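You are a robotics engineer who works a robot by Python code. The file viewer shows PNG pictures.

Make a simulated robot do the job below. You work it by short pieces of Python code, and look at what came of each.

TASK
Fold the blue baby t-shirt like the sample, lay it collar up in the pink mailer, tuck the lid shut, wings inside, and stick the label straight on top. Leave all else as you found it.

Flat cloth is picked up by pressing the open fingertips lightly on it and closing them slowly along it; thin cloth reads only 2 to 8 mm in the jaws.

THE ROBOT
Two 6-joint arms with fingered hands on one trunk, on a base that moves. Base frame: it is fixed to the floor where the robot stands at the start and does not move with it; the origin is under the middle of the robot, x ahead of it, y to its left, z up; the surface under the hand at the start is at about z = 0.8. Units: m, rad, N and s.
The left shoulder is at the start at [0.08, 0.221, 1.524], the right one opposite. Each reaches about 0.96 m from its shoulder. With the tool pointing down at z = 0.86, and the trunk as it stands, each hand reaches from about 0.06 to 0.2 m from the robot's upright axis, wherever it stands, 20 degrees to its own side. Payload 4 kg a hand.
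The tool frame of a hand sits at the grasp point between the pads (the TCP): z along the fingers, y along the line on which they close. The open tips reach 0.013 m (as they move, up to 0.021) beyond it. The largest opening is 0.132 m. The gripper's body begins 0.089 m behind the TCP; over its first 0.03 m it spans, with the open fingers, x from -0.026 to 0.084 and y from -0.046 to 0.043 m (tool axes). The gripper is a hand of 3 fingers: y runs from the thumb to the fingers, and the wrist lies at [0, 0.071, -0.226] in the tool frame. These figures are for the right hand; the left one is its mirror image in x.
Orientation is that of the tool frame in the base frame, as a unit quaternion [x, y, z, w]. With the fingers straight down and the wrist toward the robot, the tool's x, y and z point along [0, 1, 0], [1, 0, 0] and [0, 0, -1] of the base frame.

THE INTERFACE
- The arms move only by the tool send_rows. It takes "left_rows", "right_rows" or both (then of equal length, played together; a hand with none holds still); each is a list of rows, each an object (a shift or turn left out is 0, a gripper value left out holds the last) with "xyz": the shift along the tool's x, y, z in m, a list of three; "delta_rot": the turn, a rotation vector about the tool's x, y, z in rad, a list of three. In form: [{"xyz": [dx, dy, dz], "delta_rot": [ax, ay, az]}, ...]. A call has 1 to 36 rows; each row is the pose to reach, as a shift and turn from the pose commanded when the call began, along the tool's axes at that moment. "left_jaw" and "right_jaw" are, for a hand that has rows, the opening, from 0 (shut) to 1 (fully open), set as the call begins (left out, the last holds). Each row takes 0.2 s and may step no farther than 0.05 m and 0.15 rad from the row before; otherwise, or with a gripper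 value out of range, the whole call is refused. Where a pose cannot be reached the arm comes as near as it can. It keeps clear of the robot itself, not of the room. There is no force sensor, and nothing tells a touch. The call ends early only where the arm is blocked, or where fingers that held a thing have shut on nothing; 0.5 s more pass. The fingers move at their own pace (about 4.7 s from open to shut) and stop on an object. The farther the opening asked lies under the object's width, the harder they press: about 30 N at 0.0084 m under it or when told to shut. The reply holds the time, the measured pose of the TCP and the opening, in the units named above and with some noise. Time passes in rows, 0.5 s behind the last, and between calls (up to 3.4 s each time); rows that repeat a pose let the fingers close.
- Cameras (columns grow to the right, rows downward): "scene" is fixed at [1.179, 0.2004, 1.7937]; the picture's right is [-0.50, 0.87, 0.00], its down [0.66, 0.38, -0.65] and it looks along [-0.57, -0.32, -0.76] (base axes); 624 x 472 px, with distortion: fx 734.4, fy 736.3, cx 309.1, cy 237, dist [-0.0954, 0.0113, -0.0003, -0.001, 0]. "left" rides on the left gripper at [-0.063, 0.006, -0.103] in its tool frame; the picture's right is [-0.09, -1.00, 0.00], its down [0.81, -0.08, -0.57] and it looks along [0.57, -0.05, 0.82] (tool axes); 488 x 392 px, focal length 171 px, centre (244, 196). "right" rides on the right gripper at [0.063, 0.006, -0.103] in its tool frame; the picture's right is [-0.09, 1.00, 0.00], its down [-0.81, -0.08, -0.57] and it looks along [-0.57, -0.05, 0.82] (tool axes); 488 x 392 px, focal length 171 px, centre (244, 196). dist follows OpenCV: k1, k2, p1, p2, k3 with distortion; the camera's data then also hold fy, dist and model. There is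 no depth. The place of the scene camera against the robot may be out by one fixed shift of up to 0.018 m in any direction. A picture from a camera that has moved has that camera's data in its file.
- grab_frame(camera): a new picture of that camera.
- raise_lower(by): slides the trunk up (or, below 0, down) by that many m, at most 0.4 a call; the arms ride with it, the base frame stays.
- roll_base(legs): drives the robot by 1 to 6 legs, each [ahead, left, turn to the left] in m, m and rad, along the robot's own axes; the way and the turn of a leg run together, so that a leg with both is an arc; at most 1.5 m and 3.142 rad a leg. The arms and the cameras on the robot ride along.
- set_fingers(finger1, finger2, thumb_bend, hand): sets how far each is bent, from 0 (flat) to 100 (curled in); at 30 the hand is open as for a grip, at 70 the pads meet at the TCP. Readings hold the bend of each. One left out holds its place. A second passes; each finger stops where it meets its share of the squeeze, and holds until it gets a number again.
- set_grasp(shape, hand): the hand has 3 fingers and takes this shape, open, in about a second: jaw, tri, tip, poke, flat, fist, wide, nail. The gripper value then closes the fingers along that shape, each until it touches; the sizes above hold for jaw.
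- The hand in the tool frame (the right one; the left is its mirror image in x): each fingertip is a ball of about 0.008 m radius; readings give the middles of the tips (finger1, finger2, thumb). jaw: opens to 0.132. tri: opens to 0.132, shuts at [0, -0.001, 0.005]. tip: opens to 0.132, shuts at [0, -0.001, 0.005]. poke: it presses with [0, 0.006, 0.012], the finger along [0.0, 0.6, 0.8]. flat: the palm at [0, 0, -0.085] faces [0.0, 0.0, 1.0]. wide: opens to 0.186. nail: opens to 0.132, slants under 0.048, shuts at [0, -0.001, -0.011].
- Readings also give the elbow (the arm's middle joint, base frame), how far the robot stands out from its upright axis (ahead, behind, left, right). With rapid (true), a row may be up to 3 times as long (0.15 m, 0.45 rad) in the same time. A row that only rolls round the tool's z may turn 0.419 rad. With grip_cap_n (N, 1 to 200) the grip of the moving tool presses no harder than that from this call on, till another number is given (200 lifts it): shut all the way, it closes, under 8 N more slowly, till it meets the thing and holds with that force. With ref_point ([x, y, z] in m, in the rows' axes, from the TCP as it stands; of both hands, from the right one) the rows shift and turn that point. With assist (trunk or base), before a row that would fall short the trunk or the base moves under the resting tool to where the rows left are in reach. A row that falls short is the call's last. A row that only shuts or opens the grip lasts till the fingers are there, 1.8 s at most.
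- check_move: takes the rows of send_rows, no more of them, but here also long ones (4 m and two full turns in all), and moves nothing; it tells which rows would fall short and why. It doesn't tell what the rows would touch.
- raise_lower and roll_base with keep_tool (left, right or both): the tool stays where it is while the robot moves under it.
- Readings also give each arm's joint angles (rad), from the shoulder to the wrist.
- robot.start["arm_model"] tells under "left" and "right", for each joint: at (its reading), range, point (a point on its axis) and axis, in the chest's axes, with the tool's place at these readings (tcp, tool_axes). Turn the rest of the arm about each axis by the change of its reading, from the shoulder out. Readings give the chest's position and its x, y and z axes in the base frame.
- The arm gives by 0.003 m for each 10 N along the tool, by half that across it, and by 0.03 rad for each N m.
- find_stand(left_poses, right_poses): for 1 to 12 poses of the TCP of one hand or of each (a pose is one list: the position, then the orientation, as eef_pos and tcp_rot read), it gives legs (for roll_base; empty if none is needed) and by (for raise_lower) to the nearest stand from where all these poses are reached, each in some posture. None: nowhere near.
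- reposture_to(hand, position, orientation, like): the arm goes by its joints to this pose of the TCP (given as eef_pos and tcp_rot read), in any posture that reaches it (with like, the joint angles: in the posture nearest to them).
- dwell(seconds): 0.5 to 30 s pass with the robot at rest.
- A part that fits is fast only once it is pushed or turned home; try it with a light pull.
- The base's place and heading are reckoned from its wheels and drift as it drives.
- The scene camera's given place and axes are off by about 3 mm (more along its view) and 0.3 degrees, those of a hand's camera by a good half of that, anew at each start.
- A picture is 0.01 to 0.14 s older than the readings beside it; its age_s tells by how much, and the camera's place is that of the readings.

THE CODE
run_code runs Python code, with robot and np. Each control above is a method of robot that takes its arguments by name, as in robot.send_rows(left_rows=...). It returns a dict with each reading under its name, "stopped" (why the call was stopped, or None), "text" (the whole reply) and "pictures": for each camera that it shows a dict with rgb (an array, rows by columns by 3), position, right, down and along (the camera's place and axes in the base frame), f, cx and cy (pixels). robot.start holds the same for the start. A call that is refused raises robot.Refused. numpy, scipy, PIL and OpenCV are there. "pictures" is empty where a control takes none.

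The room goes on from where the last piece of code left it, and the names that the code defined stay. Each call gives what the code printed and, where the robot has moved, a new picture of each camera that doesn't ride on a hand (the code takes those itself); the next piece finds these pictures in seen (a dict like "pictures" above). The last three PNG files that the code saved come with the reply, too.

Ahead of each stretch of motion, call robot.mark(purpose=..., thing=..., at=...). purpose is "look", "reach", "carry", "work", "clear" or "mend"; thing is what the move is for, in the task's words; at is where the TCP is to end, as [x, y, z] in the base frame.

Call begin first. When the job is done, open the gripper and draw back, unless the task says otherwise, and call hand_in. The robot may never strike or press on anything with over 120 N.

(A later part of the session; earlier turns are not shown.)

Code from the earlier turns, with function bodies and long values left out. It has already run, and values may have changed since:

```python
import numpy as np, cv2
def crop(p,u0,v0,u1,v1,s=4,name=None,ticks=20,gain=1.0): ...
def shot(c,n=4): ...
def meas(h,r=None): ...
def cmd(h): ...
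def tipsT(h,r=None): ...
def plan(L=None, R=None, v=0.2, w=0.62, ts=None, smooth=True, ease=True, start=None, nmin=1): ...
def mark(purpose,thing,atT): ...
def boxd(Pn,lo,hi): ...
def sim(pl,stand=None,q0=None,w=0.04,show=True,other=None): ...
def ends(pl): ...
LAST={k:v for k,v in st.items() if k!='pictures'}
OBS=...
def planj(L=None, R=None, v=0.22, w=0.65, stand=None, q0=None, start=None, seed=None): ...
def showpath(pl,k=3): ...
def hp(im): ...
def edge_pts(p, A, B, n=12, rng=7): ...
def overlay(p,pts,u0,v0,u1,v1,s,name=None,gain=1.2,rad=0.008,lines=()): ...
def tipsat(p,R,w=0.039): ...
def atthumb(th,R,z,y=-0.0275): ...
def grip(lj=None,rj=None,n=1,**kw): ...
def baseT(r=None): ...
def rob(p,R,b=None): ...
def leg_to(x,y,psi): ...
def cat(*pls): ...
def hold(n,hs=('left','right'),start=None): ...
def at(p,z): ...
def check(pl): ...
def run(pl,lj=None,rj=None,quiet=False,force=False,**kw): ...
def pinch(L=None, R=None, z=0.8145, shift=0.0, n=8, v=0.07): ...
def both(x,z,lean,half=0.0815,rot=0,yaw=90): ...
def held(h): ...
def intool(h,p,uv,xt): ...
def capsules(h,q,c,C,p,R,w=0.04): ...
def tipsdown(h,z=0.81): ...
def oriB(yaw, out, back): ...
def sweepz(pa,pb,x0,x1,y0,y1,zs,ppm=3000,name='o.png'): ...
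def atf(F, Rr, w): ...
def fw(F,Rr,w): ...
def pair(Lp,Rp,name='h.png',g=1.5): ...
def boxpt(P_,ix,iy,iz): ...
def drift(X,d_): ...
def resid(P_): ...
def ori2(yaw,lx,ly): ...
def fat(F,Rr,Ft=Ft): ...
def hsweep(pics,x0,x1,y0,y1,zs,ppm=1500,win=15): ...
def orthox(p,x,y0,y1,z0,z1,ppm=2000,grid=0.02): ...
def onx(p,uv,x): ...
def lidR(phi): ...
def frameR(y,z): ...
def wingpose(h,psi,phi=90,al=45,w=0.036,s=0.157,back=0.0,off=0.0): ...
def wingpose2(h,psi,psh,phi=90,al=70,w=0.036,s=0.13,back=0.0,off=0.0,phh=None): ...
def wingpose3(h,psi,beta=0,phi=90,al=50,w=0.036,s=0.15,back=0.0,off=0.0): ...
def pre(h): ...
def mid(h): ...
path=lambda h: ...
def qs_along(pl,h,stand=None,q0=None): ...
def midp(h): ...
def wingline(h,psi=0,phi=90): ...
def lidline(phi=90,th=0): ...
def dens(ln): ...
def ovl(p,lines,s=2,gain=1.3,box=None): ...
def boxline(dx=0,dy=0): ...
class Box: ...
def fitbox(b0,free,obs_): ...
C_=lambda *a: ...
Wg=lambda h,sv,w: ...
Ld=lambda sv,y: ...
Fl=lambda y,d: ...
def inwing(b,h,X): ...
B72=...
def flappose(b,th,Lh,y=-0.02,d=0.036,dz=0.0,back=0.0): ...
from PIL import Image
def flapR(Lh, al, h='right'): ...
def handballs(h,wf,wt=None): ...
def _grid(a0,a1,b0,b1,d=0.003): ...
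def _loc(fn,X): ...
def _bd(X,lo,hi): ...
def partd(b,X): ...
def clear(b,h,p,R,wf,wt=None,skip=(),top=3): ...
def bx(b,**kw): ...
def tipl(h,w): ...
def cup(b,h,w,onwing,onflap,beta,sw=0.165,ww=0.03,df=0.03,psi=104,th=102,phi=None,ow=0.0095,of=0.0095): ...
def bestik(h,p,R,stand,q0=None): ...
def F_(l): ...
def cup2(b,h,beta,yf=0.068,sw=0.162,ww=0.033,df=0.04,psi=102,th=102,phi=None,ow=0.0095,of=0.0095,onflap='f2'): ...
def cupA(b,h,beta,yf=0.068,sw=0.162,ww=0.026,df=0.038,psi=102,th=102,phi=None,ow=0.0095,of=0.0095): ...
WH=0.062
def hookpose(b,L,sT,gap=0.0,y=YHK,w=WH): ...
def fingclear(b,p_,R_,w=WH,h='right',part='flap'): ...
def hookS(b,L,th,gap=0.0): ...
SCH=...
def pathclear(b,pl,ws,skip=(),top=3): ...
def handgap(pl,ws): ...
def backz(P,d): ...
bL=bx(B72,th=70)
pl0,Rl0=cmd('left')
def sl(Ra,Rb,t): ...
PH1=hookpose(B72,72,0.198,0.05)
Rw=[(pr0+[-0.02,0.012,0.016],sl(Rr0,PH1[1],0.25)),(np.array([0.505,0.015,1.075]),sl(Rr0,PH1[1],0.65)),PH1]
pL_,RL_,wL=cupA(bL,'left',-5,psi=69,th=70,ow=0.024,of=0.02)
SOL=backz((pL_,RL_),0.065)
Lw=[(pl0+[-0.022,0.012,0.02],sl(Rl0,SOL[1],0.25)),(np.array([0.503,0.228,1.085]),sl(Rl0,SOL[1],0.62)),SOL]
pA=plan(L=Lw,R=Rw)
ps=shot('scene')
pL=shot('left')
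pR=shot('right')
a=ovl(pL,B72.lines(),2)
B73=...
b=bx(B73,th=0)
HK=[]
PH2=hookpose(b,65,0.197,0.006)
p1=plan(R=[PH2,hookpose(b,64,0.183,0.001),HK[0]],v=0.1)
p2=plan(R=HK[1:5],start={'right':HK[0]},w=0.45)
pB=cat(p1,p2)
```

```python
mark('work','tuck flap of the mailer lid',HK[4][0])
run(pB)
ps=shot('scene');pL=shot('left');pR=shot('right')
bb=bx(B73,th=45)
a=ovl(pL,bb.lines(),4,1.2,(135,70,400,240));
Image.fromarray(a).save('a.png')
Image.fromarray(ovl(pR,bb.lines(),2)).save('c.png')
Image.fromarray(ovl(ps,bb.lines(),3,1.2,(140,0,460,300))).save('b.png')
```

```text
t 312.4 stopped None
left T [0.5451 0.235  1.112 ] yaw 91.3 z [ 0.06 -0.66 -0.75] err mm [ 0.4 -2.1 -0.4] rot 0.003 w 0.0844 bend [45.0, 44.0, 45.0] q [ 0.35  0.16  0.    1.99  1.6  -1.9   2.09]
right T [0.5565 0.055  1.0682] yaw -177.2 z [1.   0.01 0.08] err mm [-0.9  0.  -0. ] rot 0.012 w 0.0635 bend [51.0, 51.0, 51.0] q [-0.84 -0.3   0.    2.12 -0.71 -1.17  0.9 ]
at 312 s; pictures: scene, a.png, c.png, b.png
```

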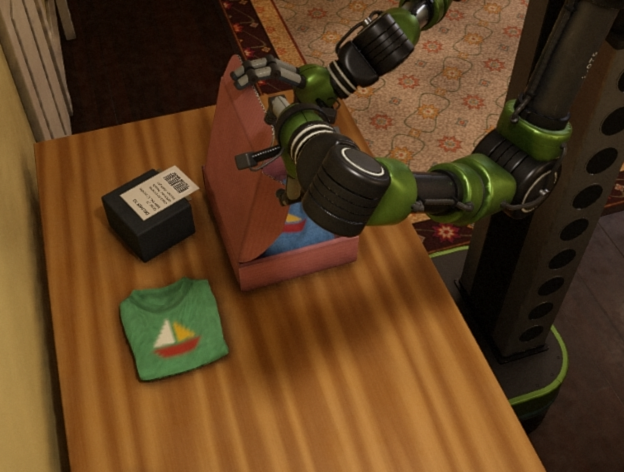

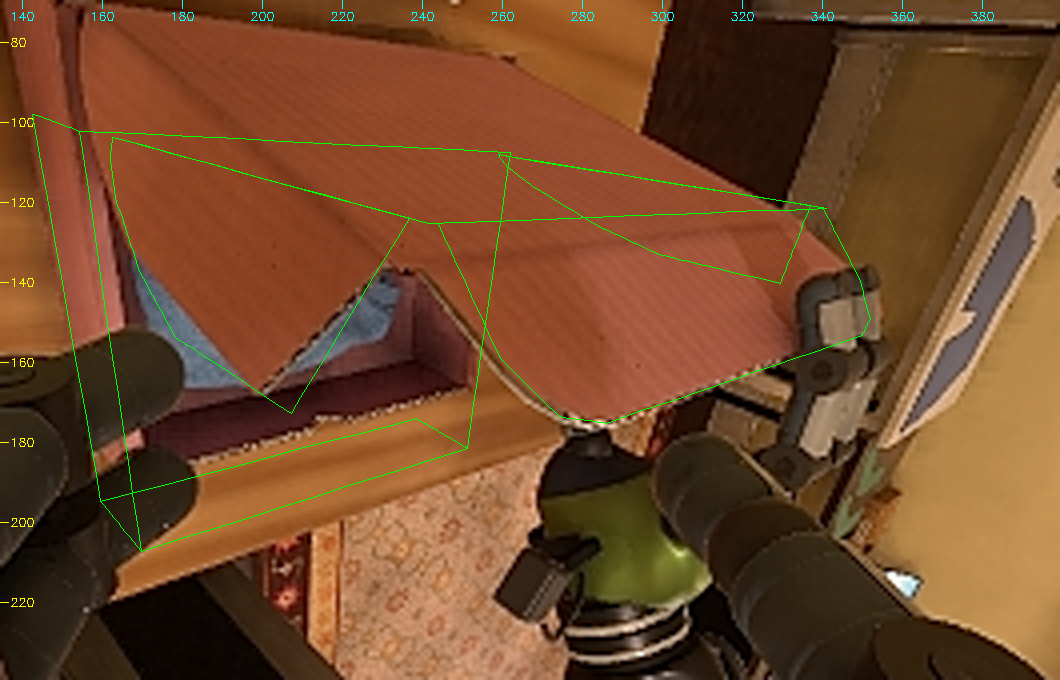

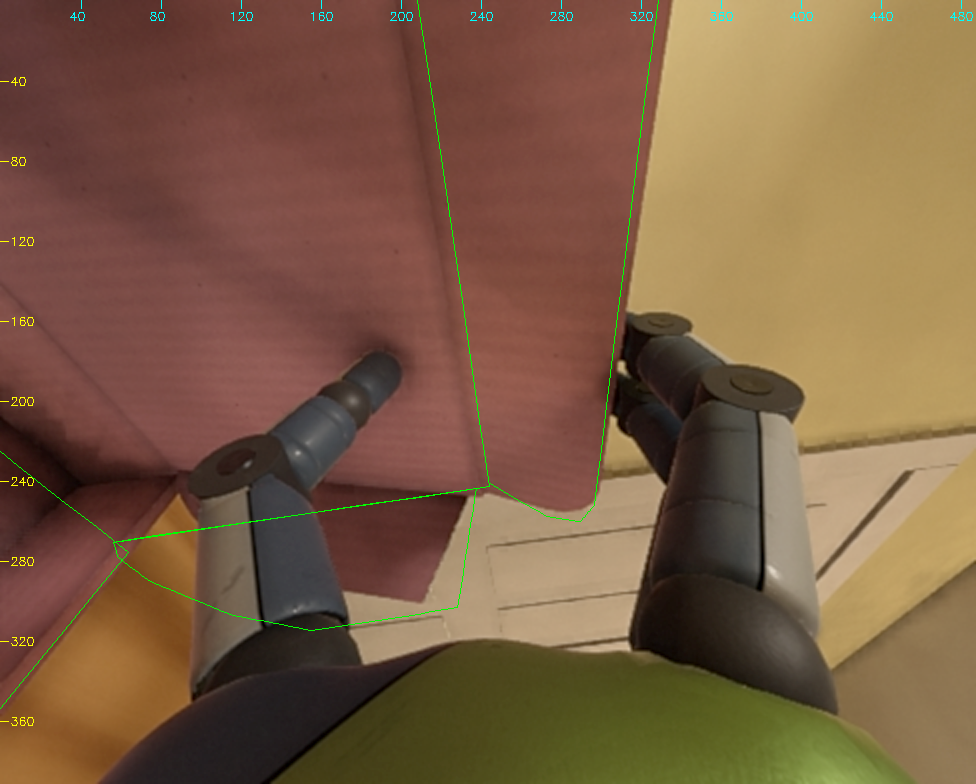

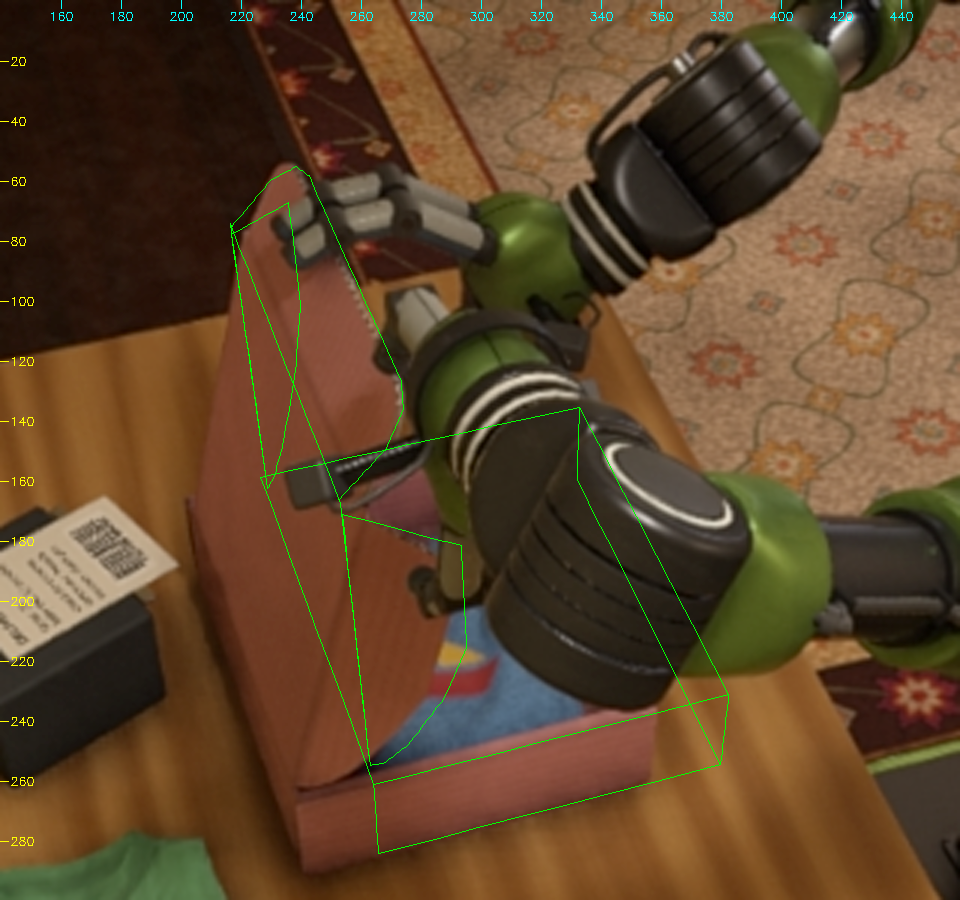

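```python
Image.fromarray(np.ascontiguousarray(crop(ps,150,130,390,310,6,None,ticks=10,gain=1.2))).save('a.png')
Image.fromarray(np.ascontiguousarray(crop(pL,120,20,380,200,6,None,ticks=10,gain=1.2))).save('b.png')
Image.fromarray(np.ascontiguousarray(crop(pR,60,140,360,320,5,None,ticks=10,gain=1.4))).save('c.png')
print(LAST['right_fingertips'])
```

```text
[[0.0114, 0.04, 0.0049], [-0.0121, 0.0398, 0.0051], [-0.0004, -0.0407, 0.0048]]
at 312 s; pictures: a.png, b.png, c.png
```

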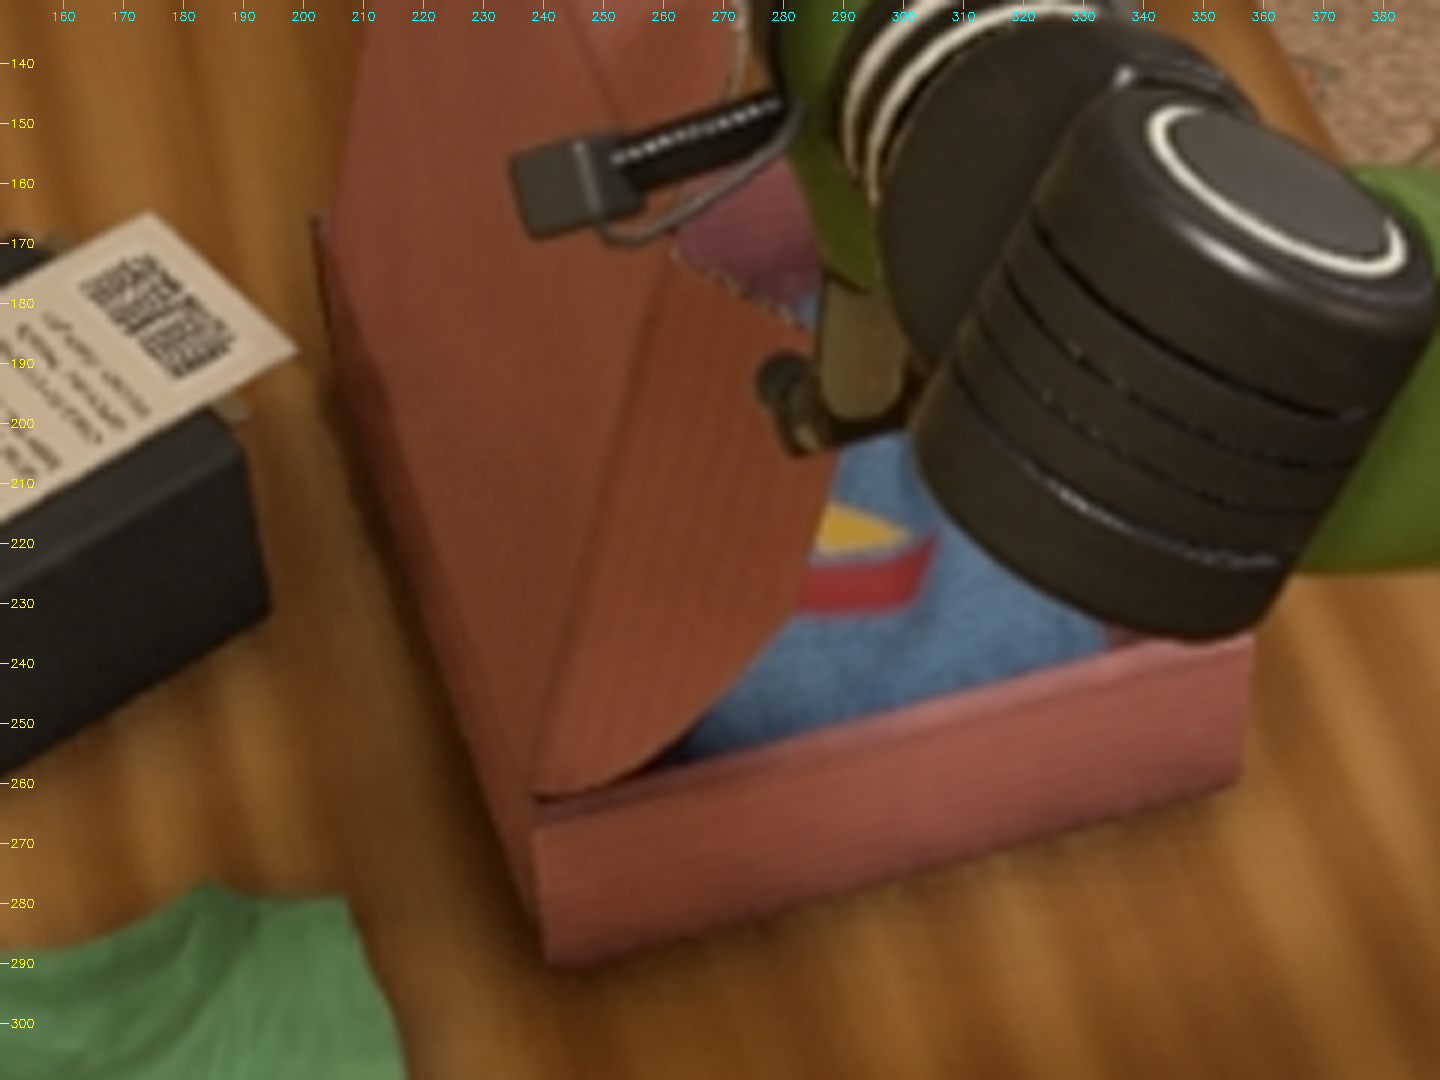

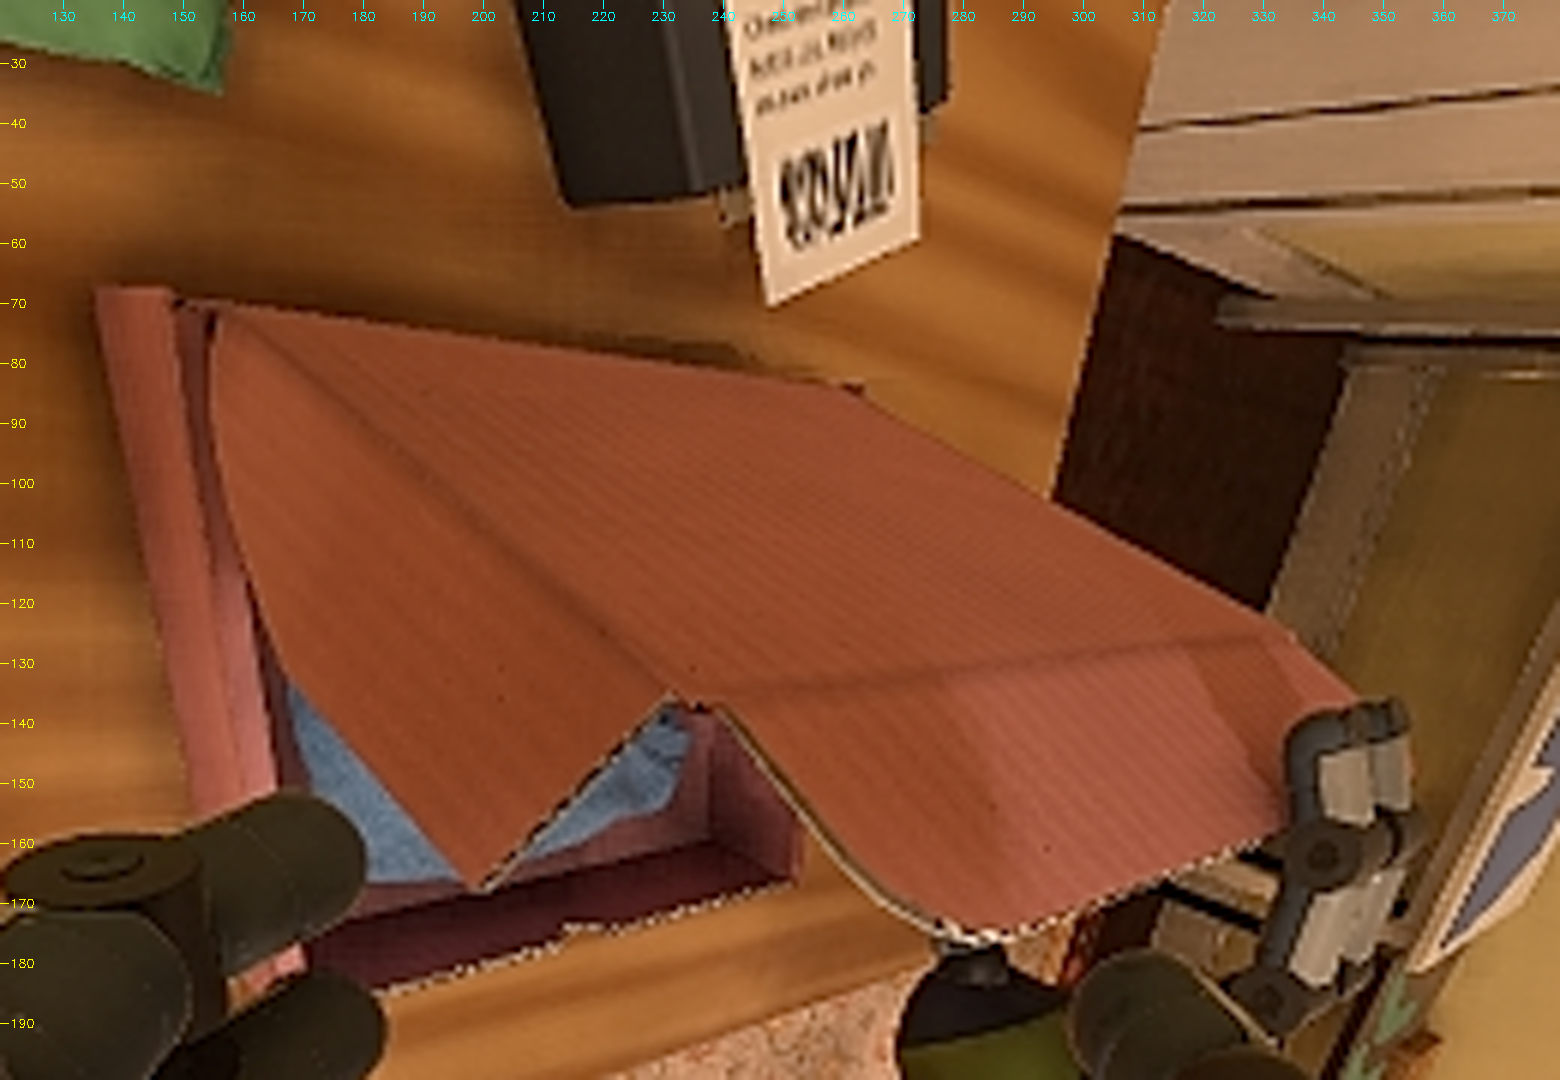

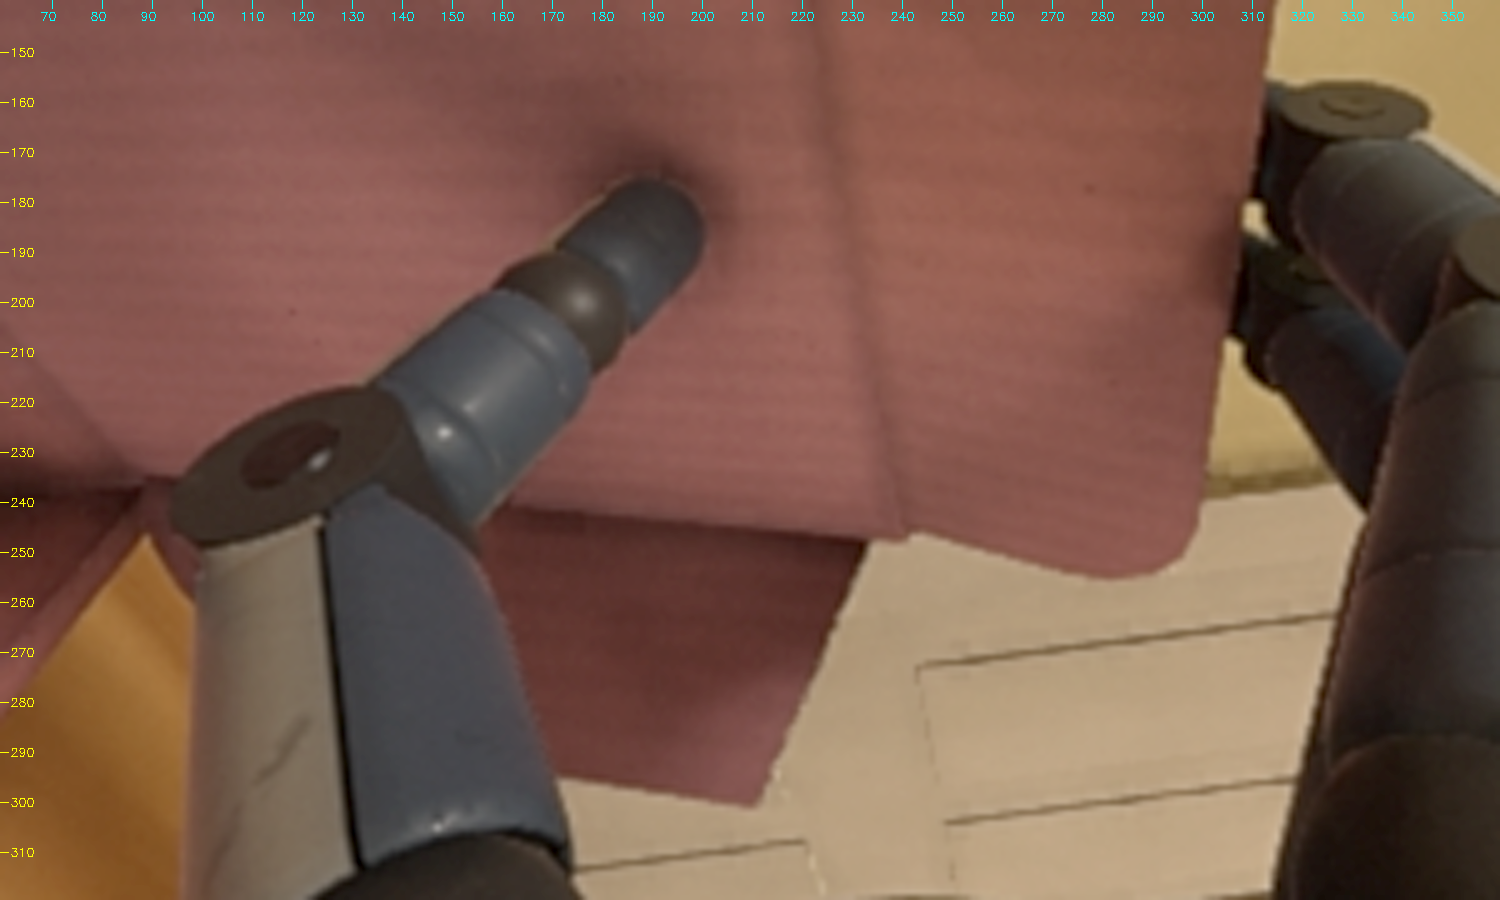

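```python
ob=[(ps,C_(1,1,1),(238.3,267.8)),(ps,C_(1,1,0),(240.3,290.3)),(ps,C_(0,1,1),(358.5,236)),(ps,C_(0,1,0),(356,259.5)),(ps,C_(1,0,1),(201.3,165.3)),
(pL,C_(1,1,0),(135,67.5)),(pL,C_(1,1,1),(147.5,67.3)),(pL,C_(1,0,1),(263.5,83.5)),(pL,C_(0,0,1),(253.5,166)),
(pL,Ld(0.197,0.113),(235.5,137.5)),(pL,Wg('left',0.173,0.056),(199.5,167.5)),(pL,Wg('left',0.19,0),(231.5,135.5)),
(pR,Ld(0.197,-0.113),(241,247.5)),(pR,Wg('right',0.19,0),(233.5,247.5)),(pR,Wg('right',0.173,0.056),(211,301)),(pL,Fl(0.085,0.057),(285,175.5)),(pR,Fl(-0.085,0.057),(299.5,240))]
B74=fitbox(bx(B73,cx=0.51,phi=78,th=25),['cx','cy','yaw','phi','pl','pr','th'],ob)
Image.fromarray(ovl(pL,B74.lines(),4,1.2,(120,20,400,240))).save('a.png')
Image.fromarray(ovl(pR,B74.lines(),2)).save('c.png')
Image.fromarray(ovl(ps,B74.lines(),3,1.2,(140,0,460,300))).save('b.png')
print(F_(clear(B74,'right',*meas('right'),0.0635,top=6)))
tp=tipsT('right');print(_loc(lambda a,c,n:B74.lid(a,c,n),np.array(tp)))
```

```text
{'cx': 0.5152, 'cy': 0.0852, 'yaw': 1.557, 'phi': 75.3162, 'pl': 68.2799, 'pr': 44.5238, 'th': 11.1823} [ 0.3  1.   0.9  1.4 -0.6  0.3 -0.   0.2 -0.7  0.2  0.3  0.4 -0.   0.5  0.6  0.2  0.2  0.4 -0.3 -0.3 -0.1  1.2 -0.3 -1.  -1.3  0.  -0.8 -0.3  0.6  0.5  2.2 -0.9 -0.7  1.8]
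[('f2d-flap', -4.0), ('f1d-flap', -3.8), ('thtip-lid', -0.3), ('f1m-flap', 2.8), ('f2m-flap', 3.2), ('f2tip-flap', 5.7)]
[[ 0.25083024 -0.02010025 -0.00534901]
 [ 0.250652   -0.04359861 -0.00499504]
 [ 0.17148465 -0.03176178  0.00948425]]
at 312 s; pictures: a.png, c.png, b.png
```

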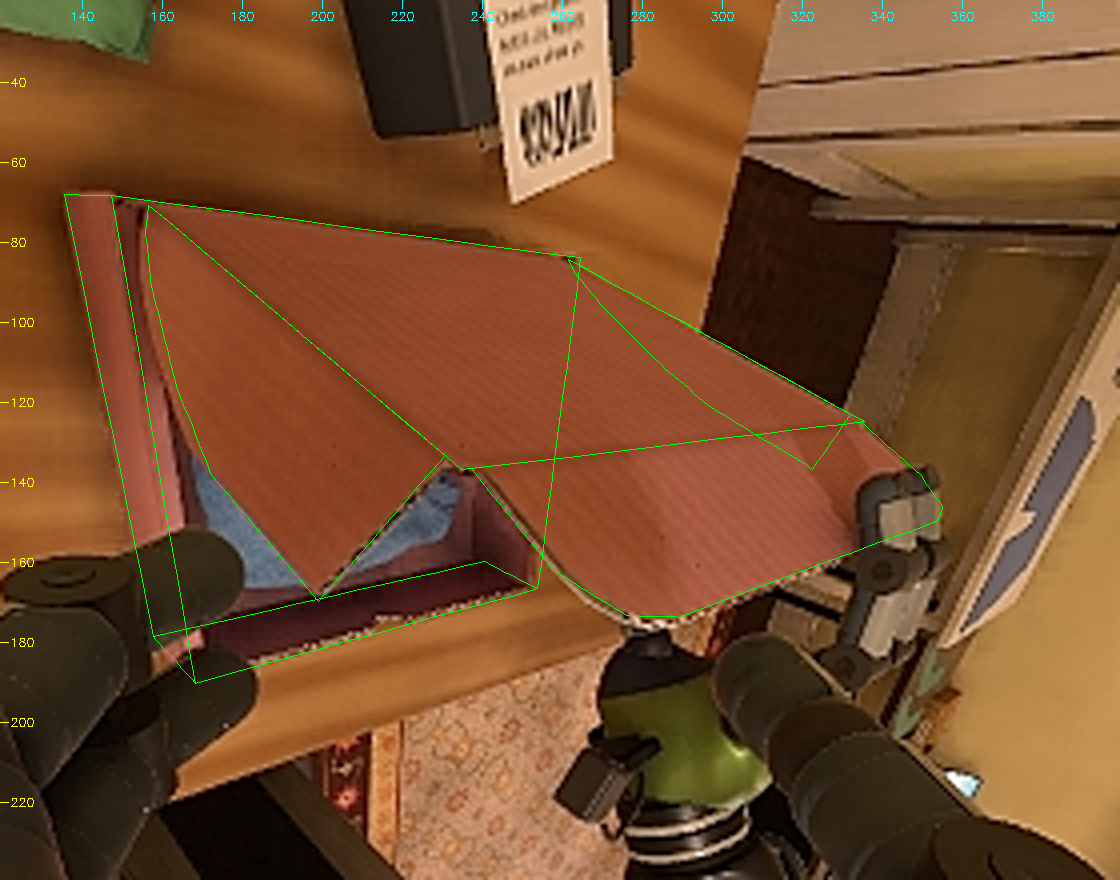

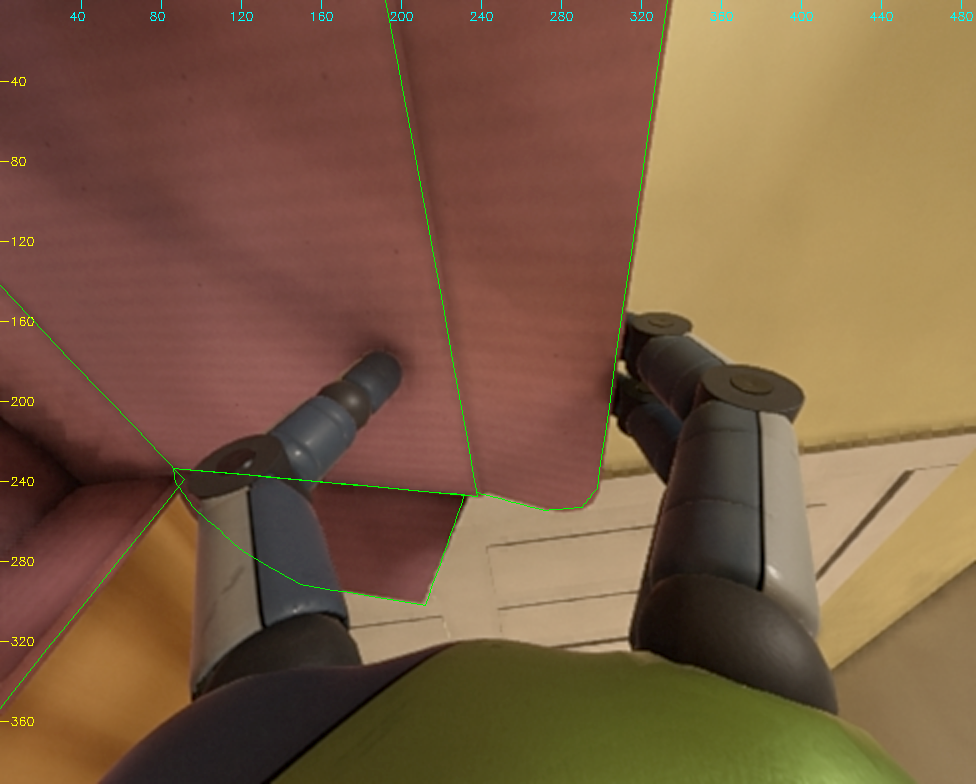

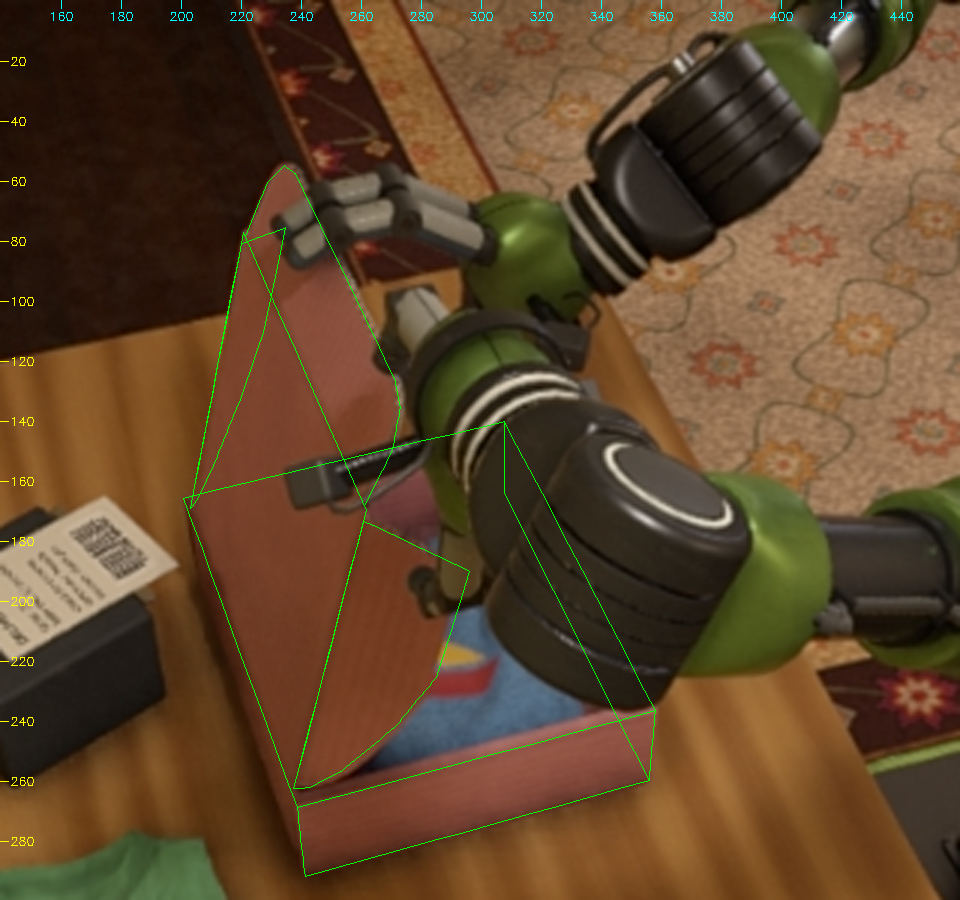

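```python
OBS['lid']=([0.545,-0.028,0.8],[0.618,0.198,1.11]);OBS['box']=([0.413,-0.04,0.8],[0.618,0.21,0.83])
def wallpose(b,x=-0.06,z=0.847,lx=18,ly=-6,dy=0.0,up=0.0):
    R_=b.R()*ori2(90,lx,ly);return b.W([x,0.1192+dy,z+up])-R_.apply([0,0,0.0047]),R_
WP=wallpose(B74)
pl0,Rl0=cmd('left')
Lw=[(np.array([0.49,0.245,1.06]),sl(Rl0,WP[1],0.45)),(np.array([0.445,0.222,0.96]),sl(Rl0,WP[1],0.9)),wallpose(B74,up=0.045,dy=0.002)]
pC=plan(L=Lw);n=len(pC['left']);print(n)
ws=np.maximum(0.032,0.085-0.028*0.2*np.arange(n))
sim(pC,w=0.05);pathclear(B74,pC,{'left':ws},top=4)
pC2={'left':pC['left'],'right':[cmd('right')]*n};handgap(pC2,{'left':ws,'right':0.062})
print(F_(clear(B74,'left',*WP,0.032,top=4)),F_(clear(B74,'left',*WP,0.012,top=6)))
Bn=bx(B74,cx=0.457,cy=0.080,yaw=0,phi=91,th=10)
WPn=wallpose(Bn)
print(qs_along({'left':[WP,WPn]},'left',q0=np.array([0,-0.5,0,2,0.5,-1.5,1.5])))
for th,L,s in [(10,71,0.17),(45,95,0.162),(90,111,0.135),(120,112,0.11)]:
    hp_=hookpose(Bn,L,s);handgap({'left':[WPn],'right':[hp_]},{'left':0.012,'right':0.062});print(qs_along({'right':[hp_]},'right'))
print(check(pC))
```

```text
8
rows 8 {'left-lid': (0.013, (0, 'thd')), 'arms': (0.044, (4, 'thp', 'cam'))}
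  left ikerr 0.0000 min [-0.01 -0.39  2.03  0.8  -1.95  1.5 ] max [ 0.36  0.13  2.3   1.55 -1.43  2.07] end [-0.01 -0.39  2.13  0.8  -1.43  1.5 ] maxstep 0.16
left [('cam-wl', (17.9, 7)), ('thtip-flap', (24.0, 0)), ('f2tip-walls', (26.5, 7)), ('thd-flap', (28.1, 1))]
hand gap 0.041 at 4
[('f2tip-walls', 9.8), ('thtip-walls', 10.2), ('f1tip-walls', 10.2), ('thd-walls', 12.9)] [('f2tip-walls', -0.1), ('thtip-walls', 0.3), ('f1tip-walls', 0.3), ('thd-walls', 3.9), ('f2d-walls', 4.9), ('f1d-walls', 5.3)]
[[-0.01, -0.39, 2.0, 0.81, -1.33, 1.41], [-0.03, -0.54, 2.08, 0.83, -1.31, 1.36]]
hand gap 0.138 at 0
[[-0.71, -0.14, 2.26, -0.34, -1.68, 0.59]]
hand gap 0.091 at 0
[[-0.85, -0.33, 2.12, -0.73, -1.16, 0.93]]
hand gap 0.063 at 0
[[-0.9, -0.35, 1.86, -1.2, -0.92, 1.39]]
hand gap 0.055 at 0
[[-0.91, -0.33, 1.76, -1.28, -0.89, 1.51]]
True
at 312 s; pictures: scene
```

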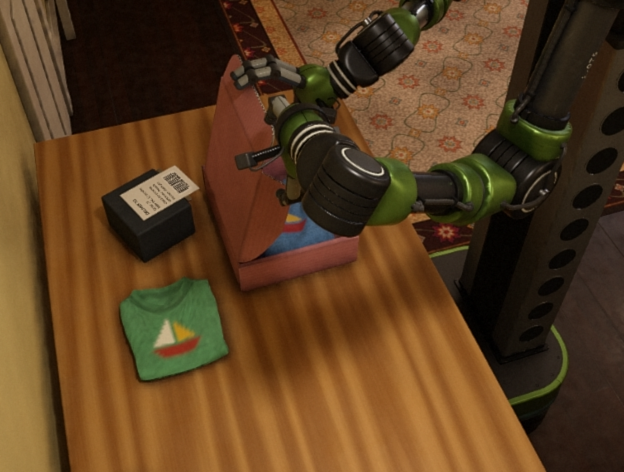

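```python
mark('mend','pink mailer, slid back',WP[0])
run(pC,lj=0.032/0.132)
ps=shot('scene');pL=shot('left')
Image.fromarray(ovl(pL,B74.lines()+[np.array([B74.W([-0.1025,0.1135,0.863]),B74.W([0.1025,0.1135,0.863])])],3)).save('a.png')
```

```text
t 315.6 stopped None
left T [0.4511 0.2035 0.8968] yaw 90.7 z [ 0.31 -0.1  -0.95] err mm [ 0.7 -1.7  0.4] rot 0.003 w 0.0321 bend [61.0, 61.0, 60.0] q [-0.01 -0.4   0.    2.14  0.8  -1.42  1.5 ]
right T [0.5565 0.0545 1.0689] yaw -176.3 z [1.   0.01 0.08] err mm [-1.  -0.6  0.7] rot 0.009 w 0.0608 bend [51.0, 51.0, 52.0] q [-0.84 -0.3   0.    2.12 -0.71 -1.16  0.9 ]
at 316 s; pictures: scene, a.png
```

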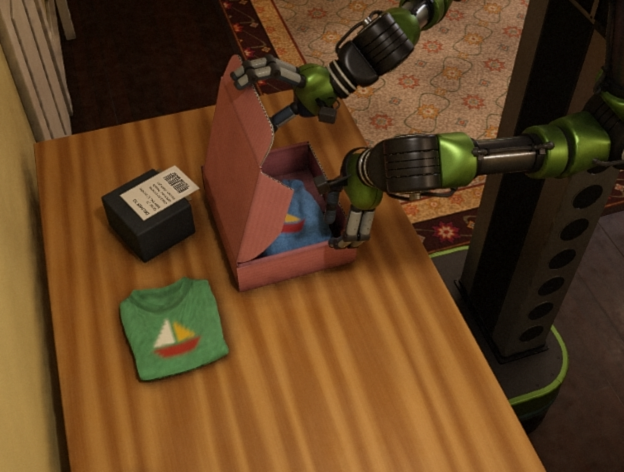

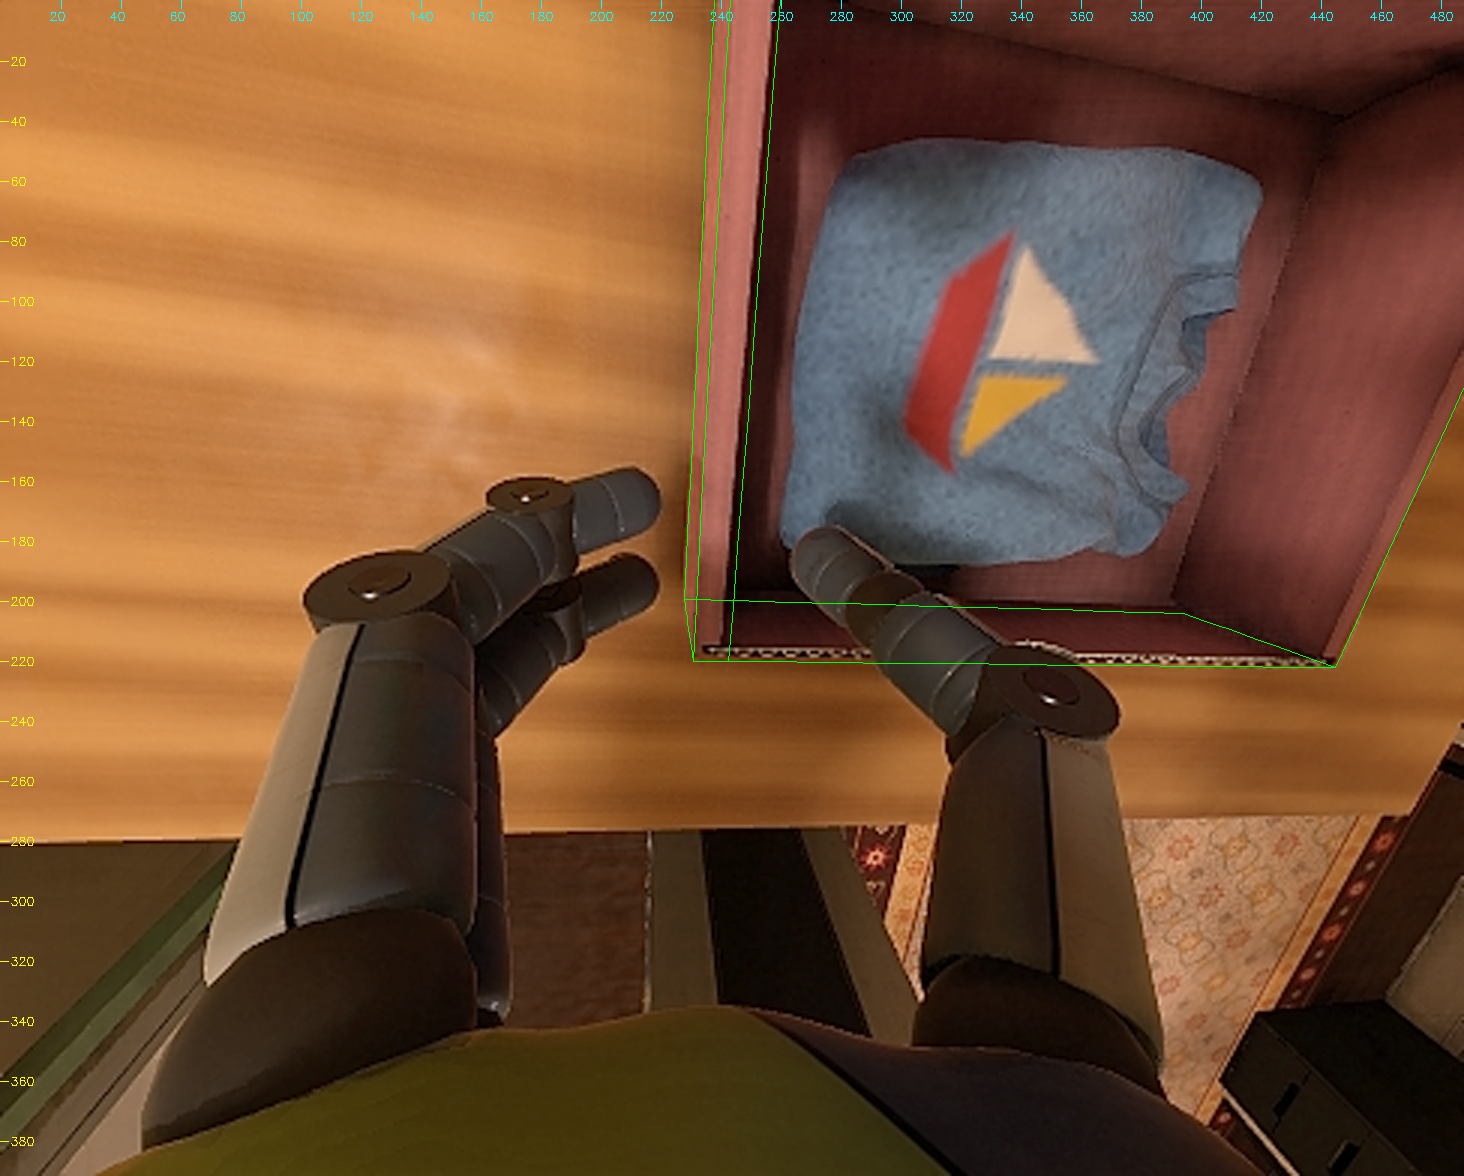

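```python
WP=wallpose(B74,dy=0.003)
run(plan(L=[WP],v=0.12),quiet=True)
grip(lj=0.0,n=1,grip_cap_n=200)
print(held('left'))
ps=shot('scene');pL=shot('left');pR=shot('right')
Image.fromarray(np.concatenate([ovl(pL,B74.lines(),2),ovl(pR,B74.lines(),2)],1)).save('a.png')
```

```text
t 318.9 stopped None
left T [0.451  0.2049 0.8503] yaw 90.8 z [ 0.31 -0.09 -0.95] err mm [ 0.6 -1.3 -1.1] rot 0.003 w 0.0092 bend [70.0, 70.0, 66.0] q [-0.   -0.4   0.    2.    0.82 -1.33  1.4 ]
right T [0.5565 0.0544 1.0689] yaw -176.8 z [1.   0.   0.08] err mm [-0.9 -0.6  0.7] rot 0.010 w 0.0629 bend [51.0, 51.0, 51.0] q [-0.84 -0.3   0.    2.12 -0.71 -1.17  0.89]
0.0217
at 319 s; pictures: scene, a.png
```

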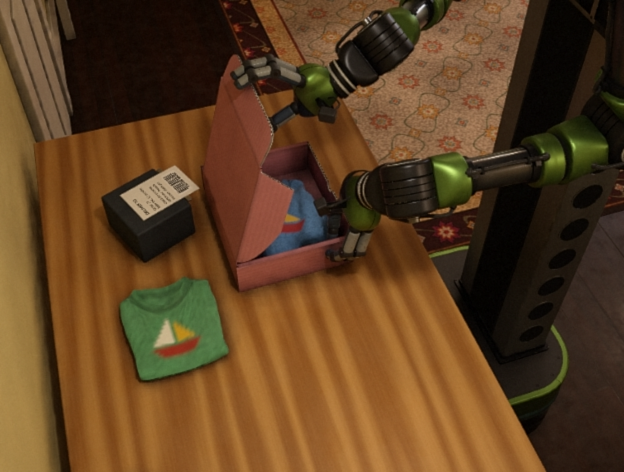

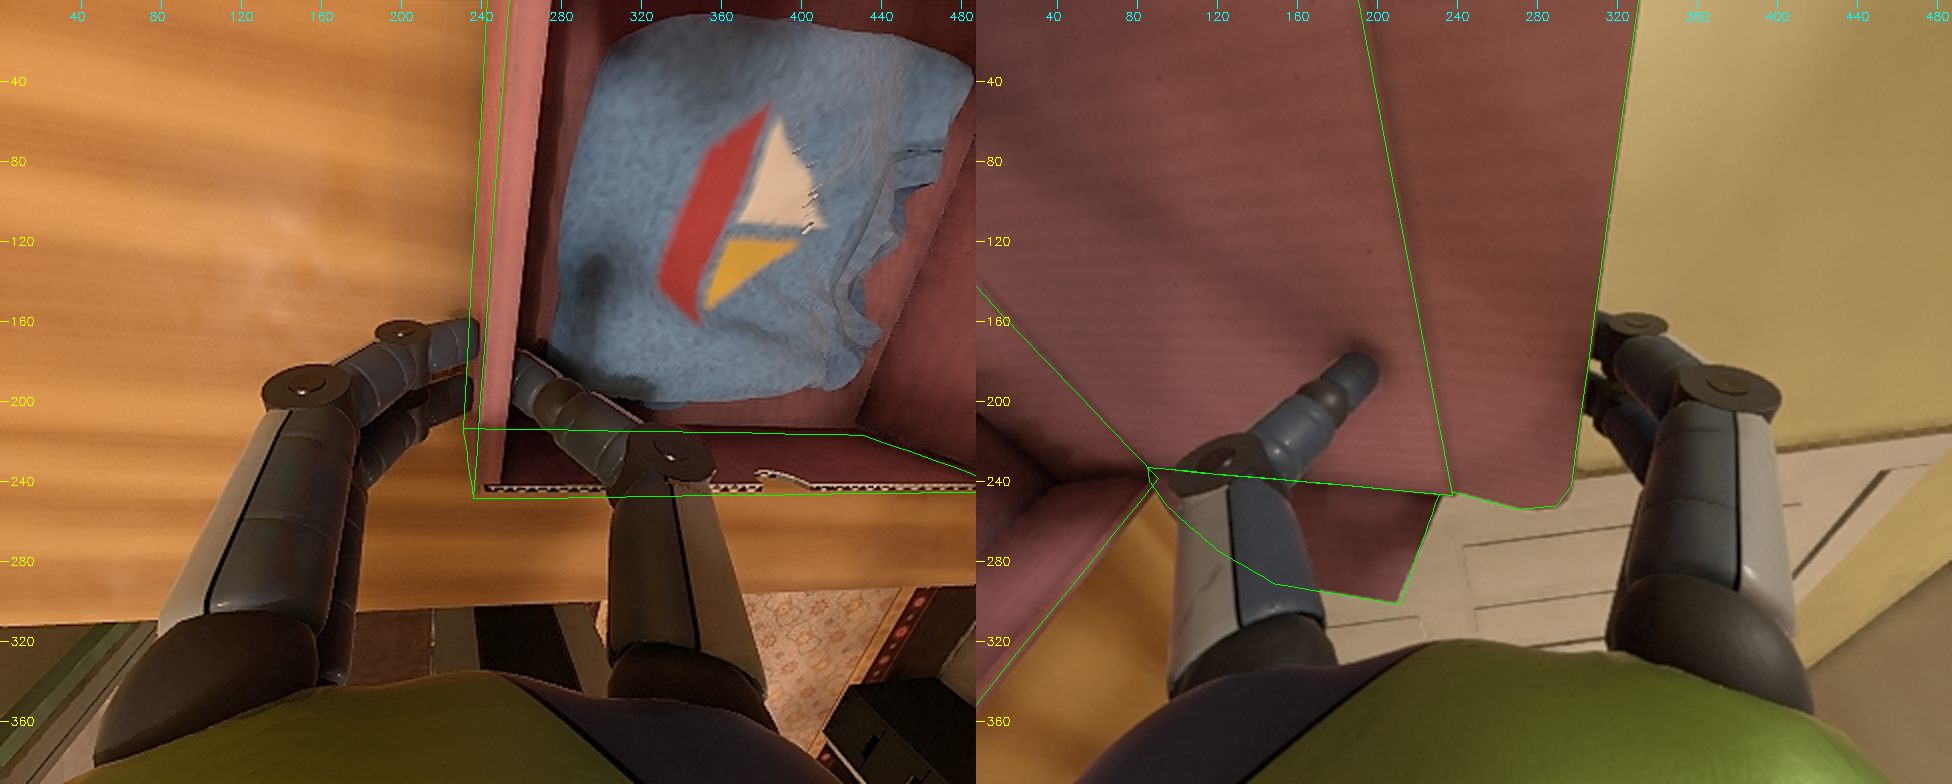

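```python
def carry(P,b0,b1):
    dR=b1.R()*b0.R().inv();return b1.W(b0.inv(P[0])),dR*P[1]
PL0=cmd('left')
STG=[(0.5125,0.085,1.5,76.2,87,0.176),(0.488,0.0825,0.9,83.5,80,0.176),(0.452,0.078,0.0,90.5,73,0.175)]
Lw=[];Rw=[]
for cx,cy,yw,ph,L,sT in STG:
    bb=bx(B74,cx=cx,cy=cy,yaw=yw,phi=ph,th=7);Lw.append(carry(PL0,B74,bb));Rw.append(hookpose(bb,L,sT,0.0015))
    print(Rw[-1][0].round(4),F_(clear(bb,'right',*Rw[-1],0.062,top=3)))
pD=plan(L=Lw,R=Rw,ts=[0,0.28,0.62,1.0],v=0.06,nmin=11);print(len(pD['left']));showpath(pD,2);sim(pD,w=0.03)
```

```text
[0.5595 0.0562 1.073 ] [('f1d-flap', 0.1), ('f2d-flap', 0.1), ('thtip-lid', 0.5)]
[0.5614 0.0536 1.0782] [('f1d-flap', -0.2), ('f2d-flap', -0.2), ('thtip-lid', 0.5)]
[0.5512 0.048  1.0791] [('f1d-flap', -0.8), ('f2d-flap', -0.8), ('thtip-lid', 0.5)]
12
left [([0.45, 0.206, 0.851], 90, 18), ([0.446, 0.206, 0.851], 90, 18), ([0.433, 0.205, 0.851], 90, 18), ([0.42, 0.204, 0.851], 89, 18), ([0.407, 0.202, 0.851], 89, 18), ([0.394, 0.201, 0.851], 89, 18), ([0.391, 0.201, 0.851], 89, 18)]
right [([0.558, 0.056, 1.069], -179, 93), ([0.56, 0.056, 1.074], 1, 85), ([0.561, 0.055, 1.077], 1, 81), ([0.561, 0.053, 1.078], 0, 78), ([0.558, 0.051, 1.079], 0, 76), ([0.553, 0.049, 1.079], 0, 73), ([0.551, 0.048, 1.079], 0, 73)]
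rows 12 {'left-box': (0.011, (0, 'thd')), 'left-table': (0.033, (11, 'f2d')), 'right-lid': (-0.01, (0, 'thm'))}
  left ikerr 0.0000 min [-0.02 -0.55  1.99  0.82 -1.34  1.35] max [-0.   -0.39  2.09  0.83 -1.31  1.4 ] end [-0.02 -0.55  2.09  0.83 -1.31  1.35] maxstep 0.02
  right ikerr 0.0000 min [-0.82 -0.29  2.12 -0.67 -1.65  0.61] max [-0.73 -0.17  2.28 -0.37 -1.18  0.85] end [-0.73 -0.17  2.28 -0.37 -1.65  0.61] maxstep 0.08
at 319 s; pictures: none, as the robot has not moved
```

```python
mark('mend','pink mailer, back to its place',Lw[-1][0])
run(pD)
ps=shot('scene');pL=shot('left');pR=shot('right')
bb=bx(B74,cx=0.452,cy=0.078,yaw=0,phi=90.5,th=7)
Image.fromarray(np.concatenate([ovl(pL,bb.lines(),2),ovl(pR,bb.lines(),2)],1)).save('a.png')
Image.fromarray(ovl(ps,bb.lines(),4,1.2,(180,30,420,300))).save('b.png')
```

```text
t 321.7 stopped None
left T [0.3917 0.1997 0.8514] yaw 89.3 z [ 0.31 -0.1  -0.95] err mm [ 1.1 -1.  -0. ] rot 0.005 w 0.0091 bend [70.0, 70.0, 66.0] q [-0.03 -0.56  0.    2.1   0.83 -1.3   1.36]
right T [0.5503 0.0468 1.0797] yaw -0.5 z [ 0.96 -0.   -0.29] err mm [-0.9 -1.2  0.6] rot 0.007 w 0.062 bend [51.0, 51.0, 51.0] q [-0.75 -0.18  0.    2.3  -0.38 -1.66  0.62]
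at 322 s; pictures: scene, a.png, b.png
```

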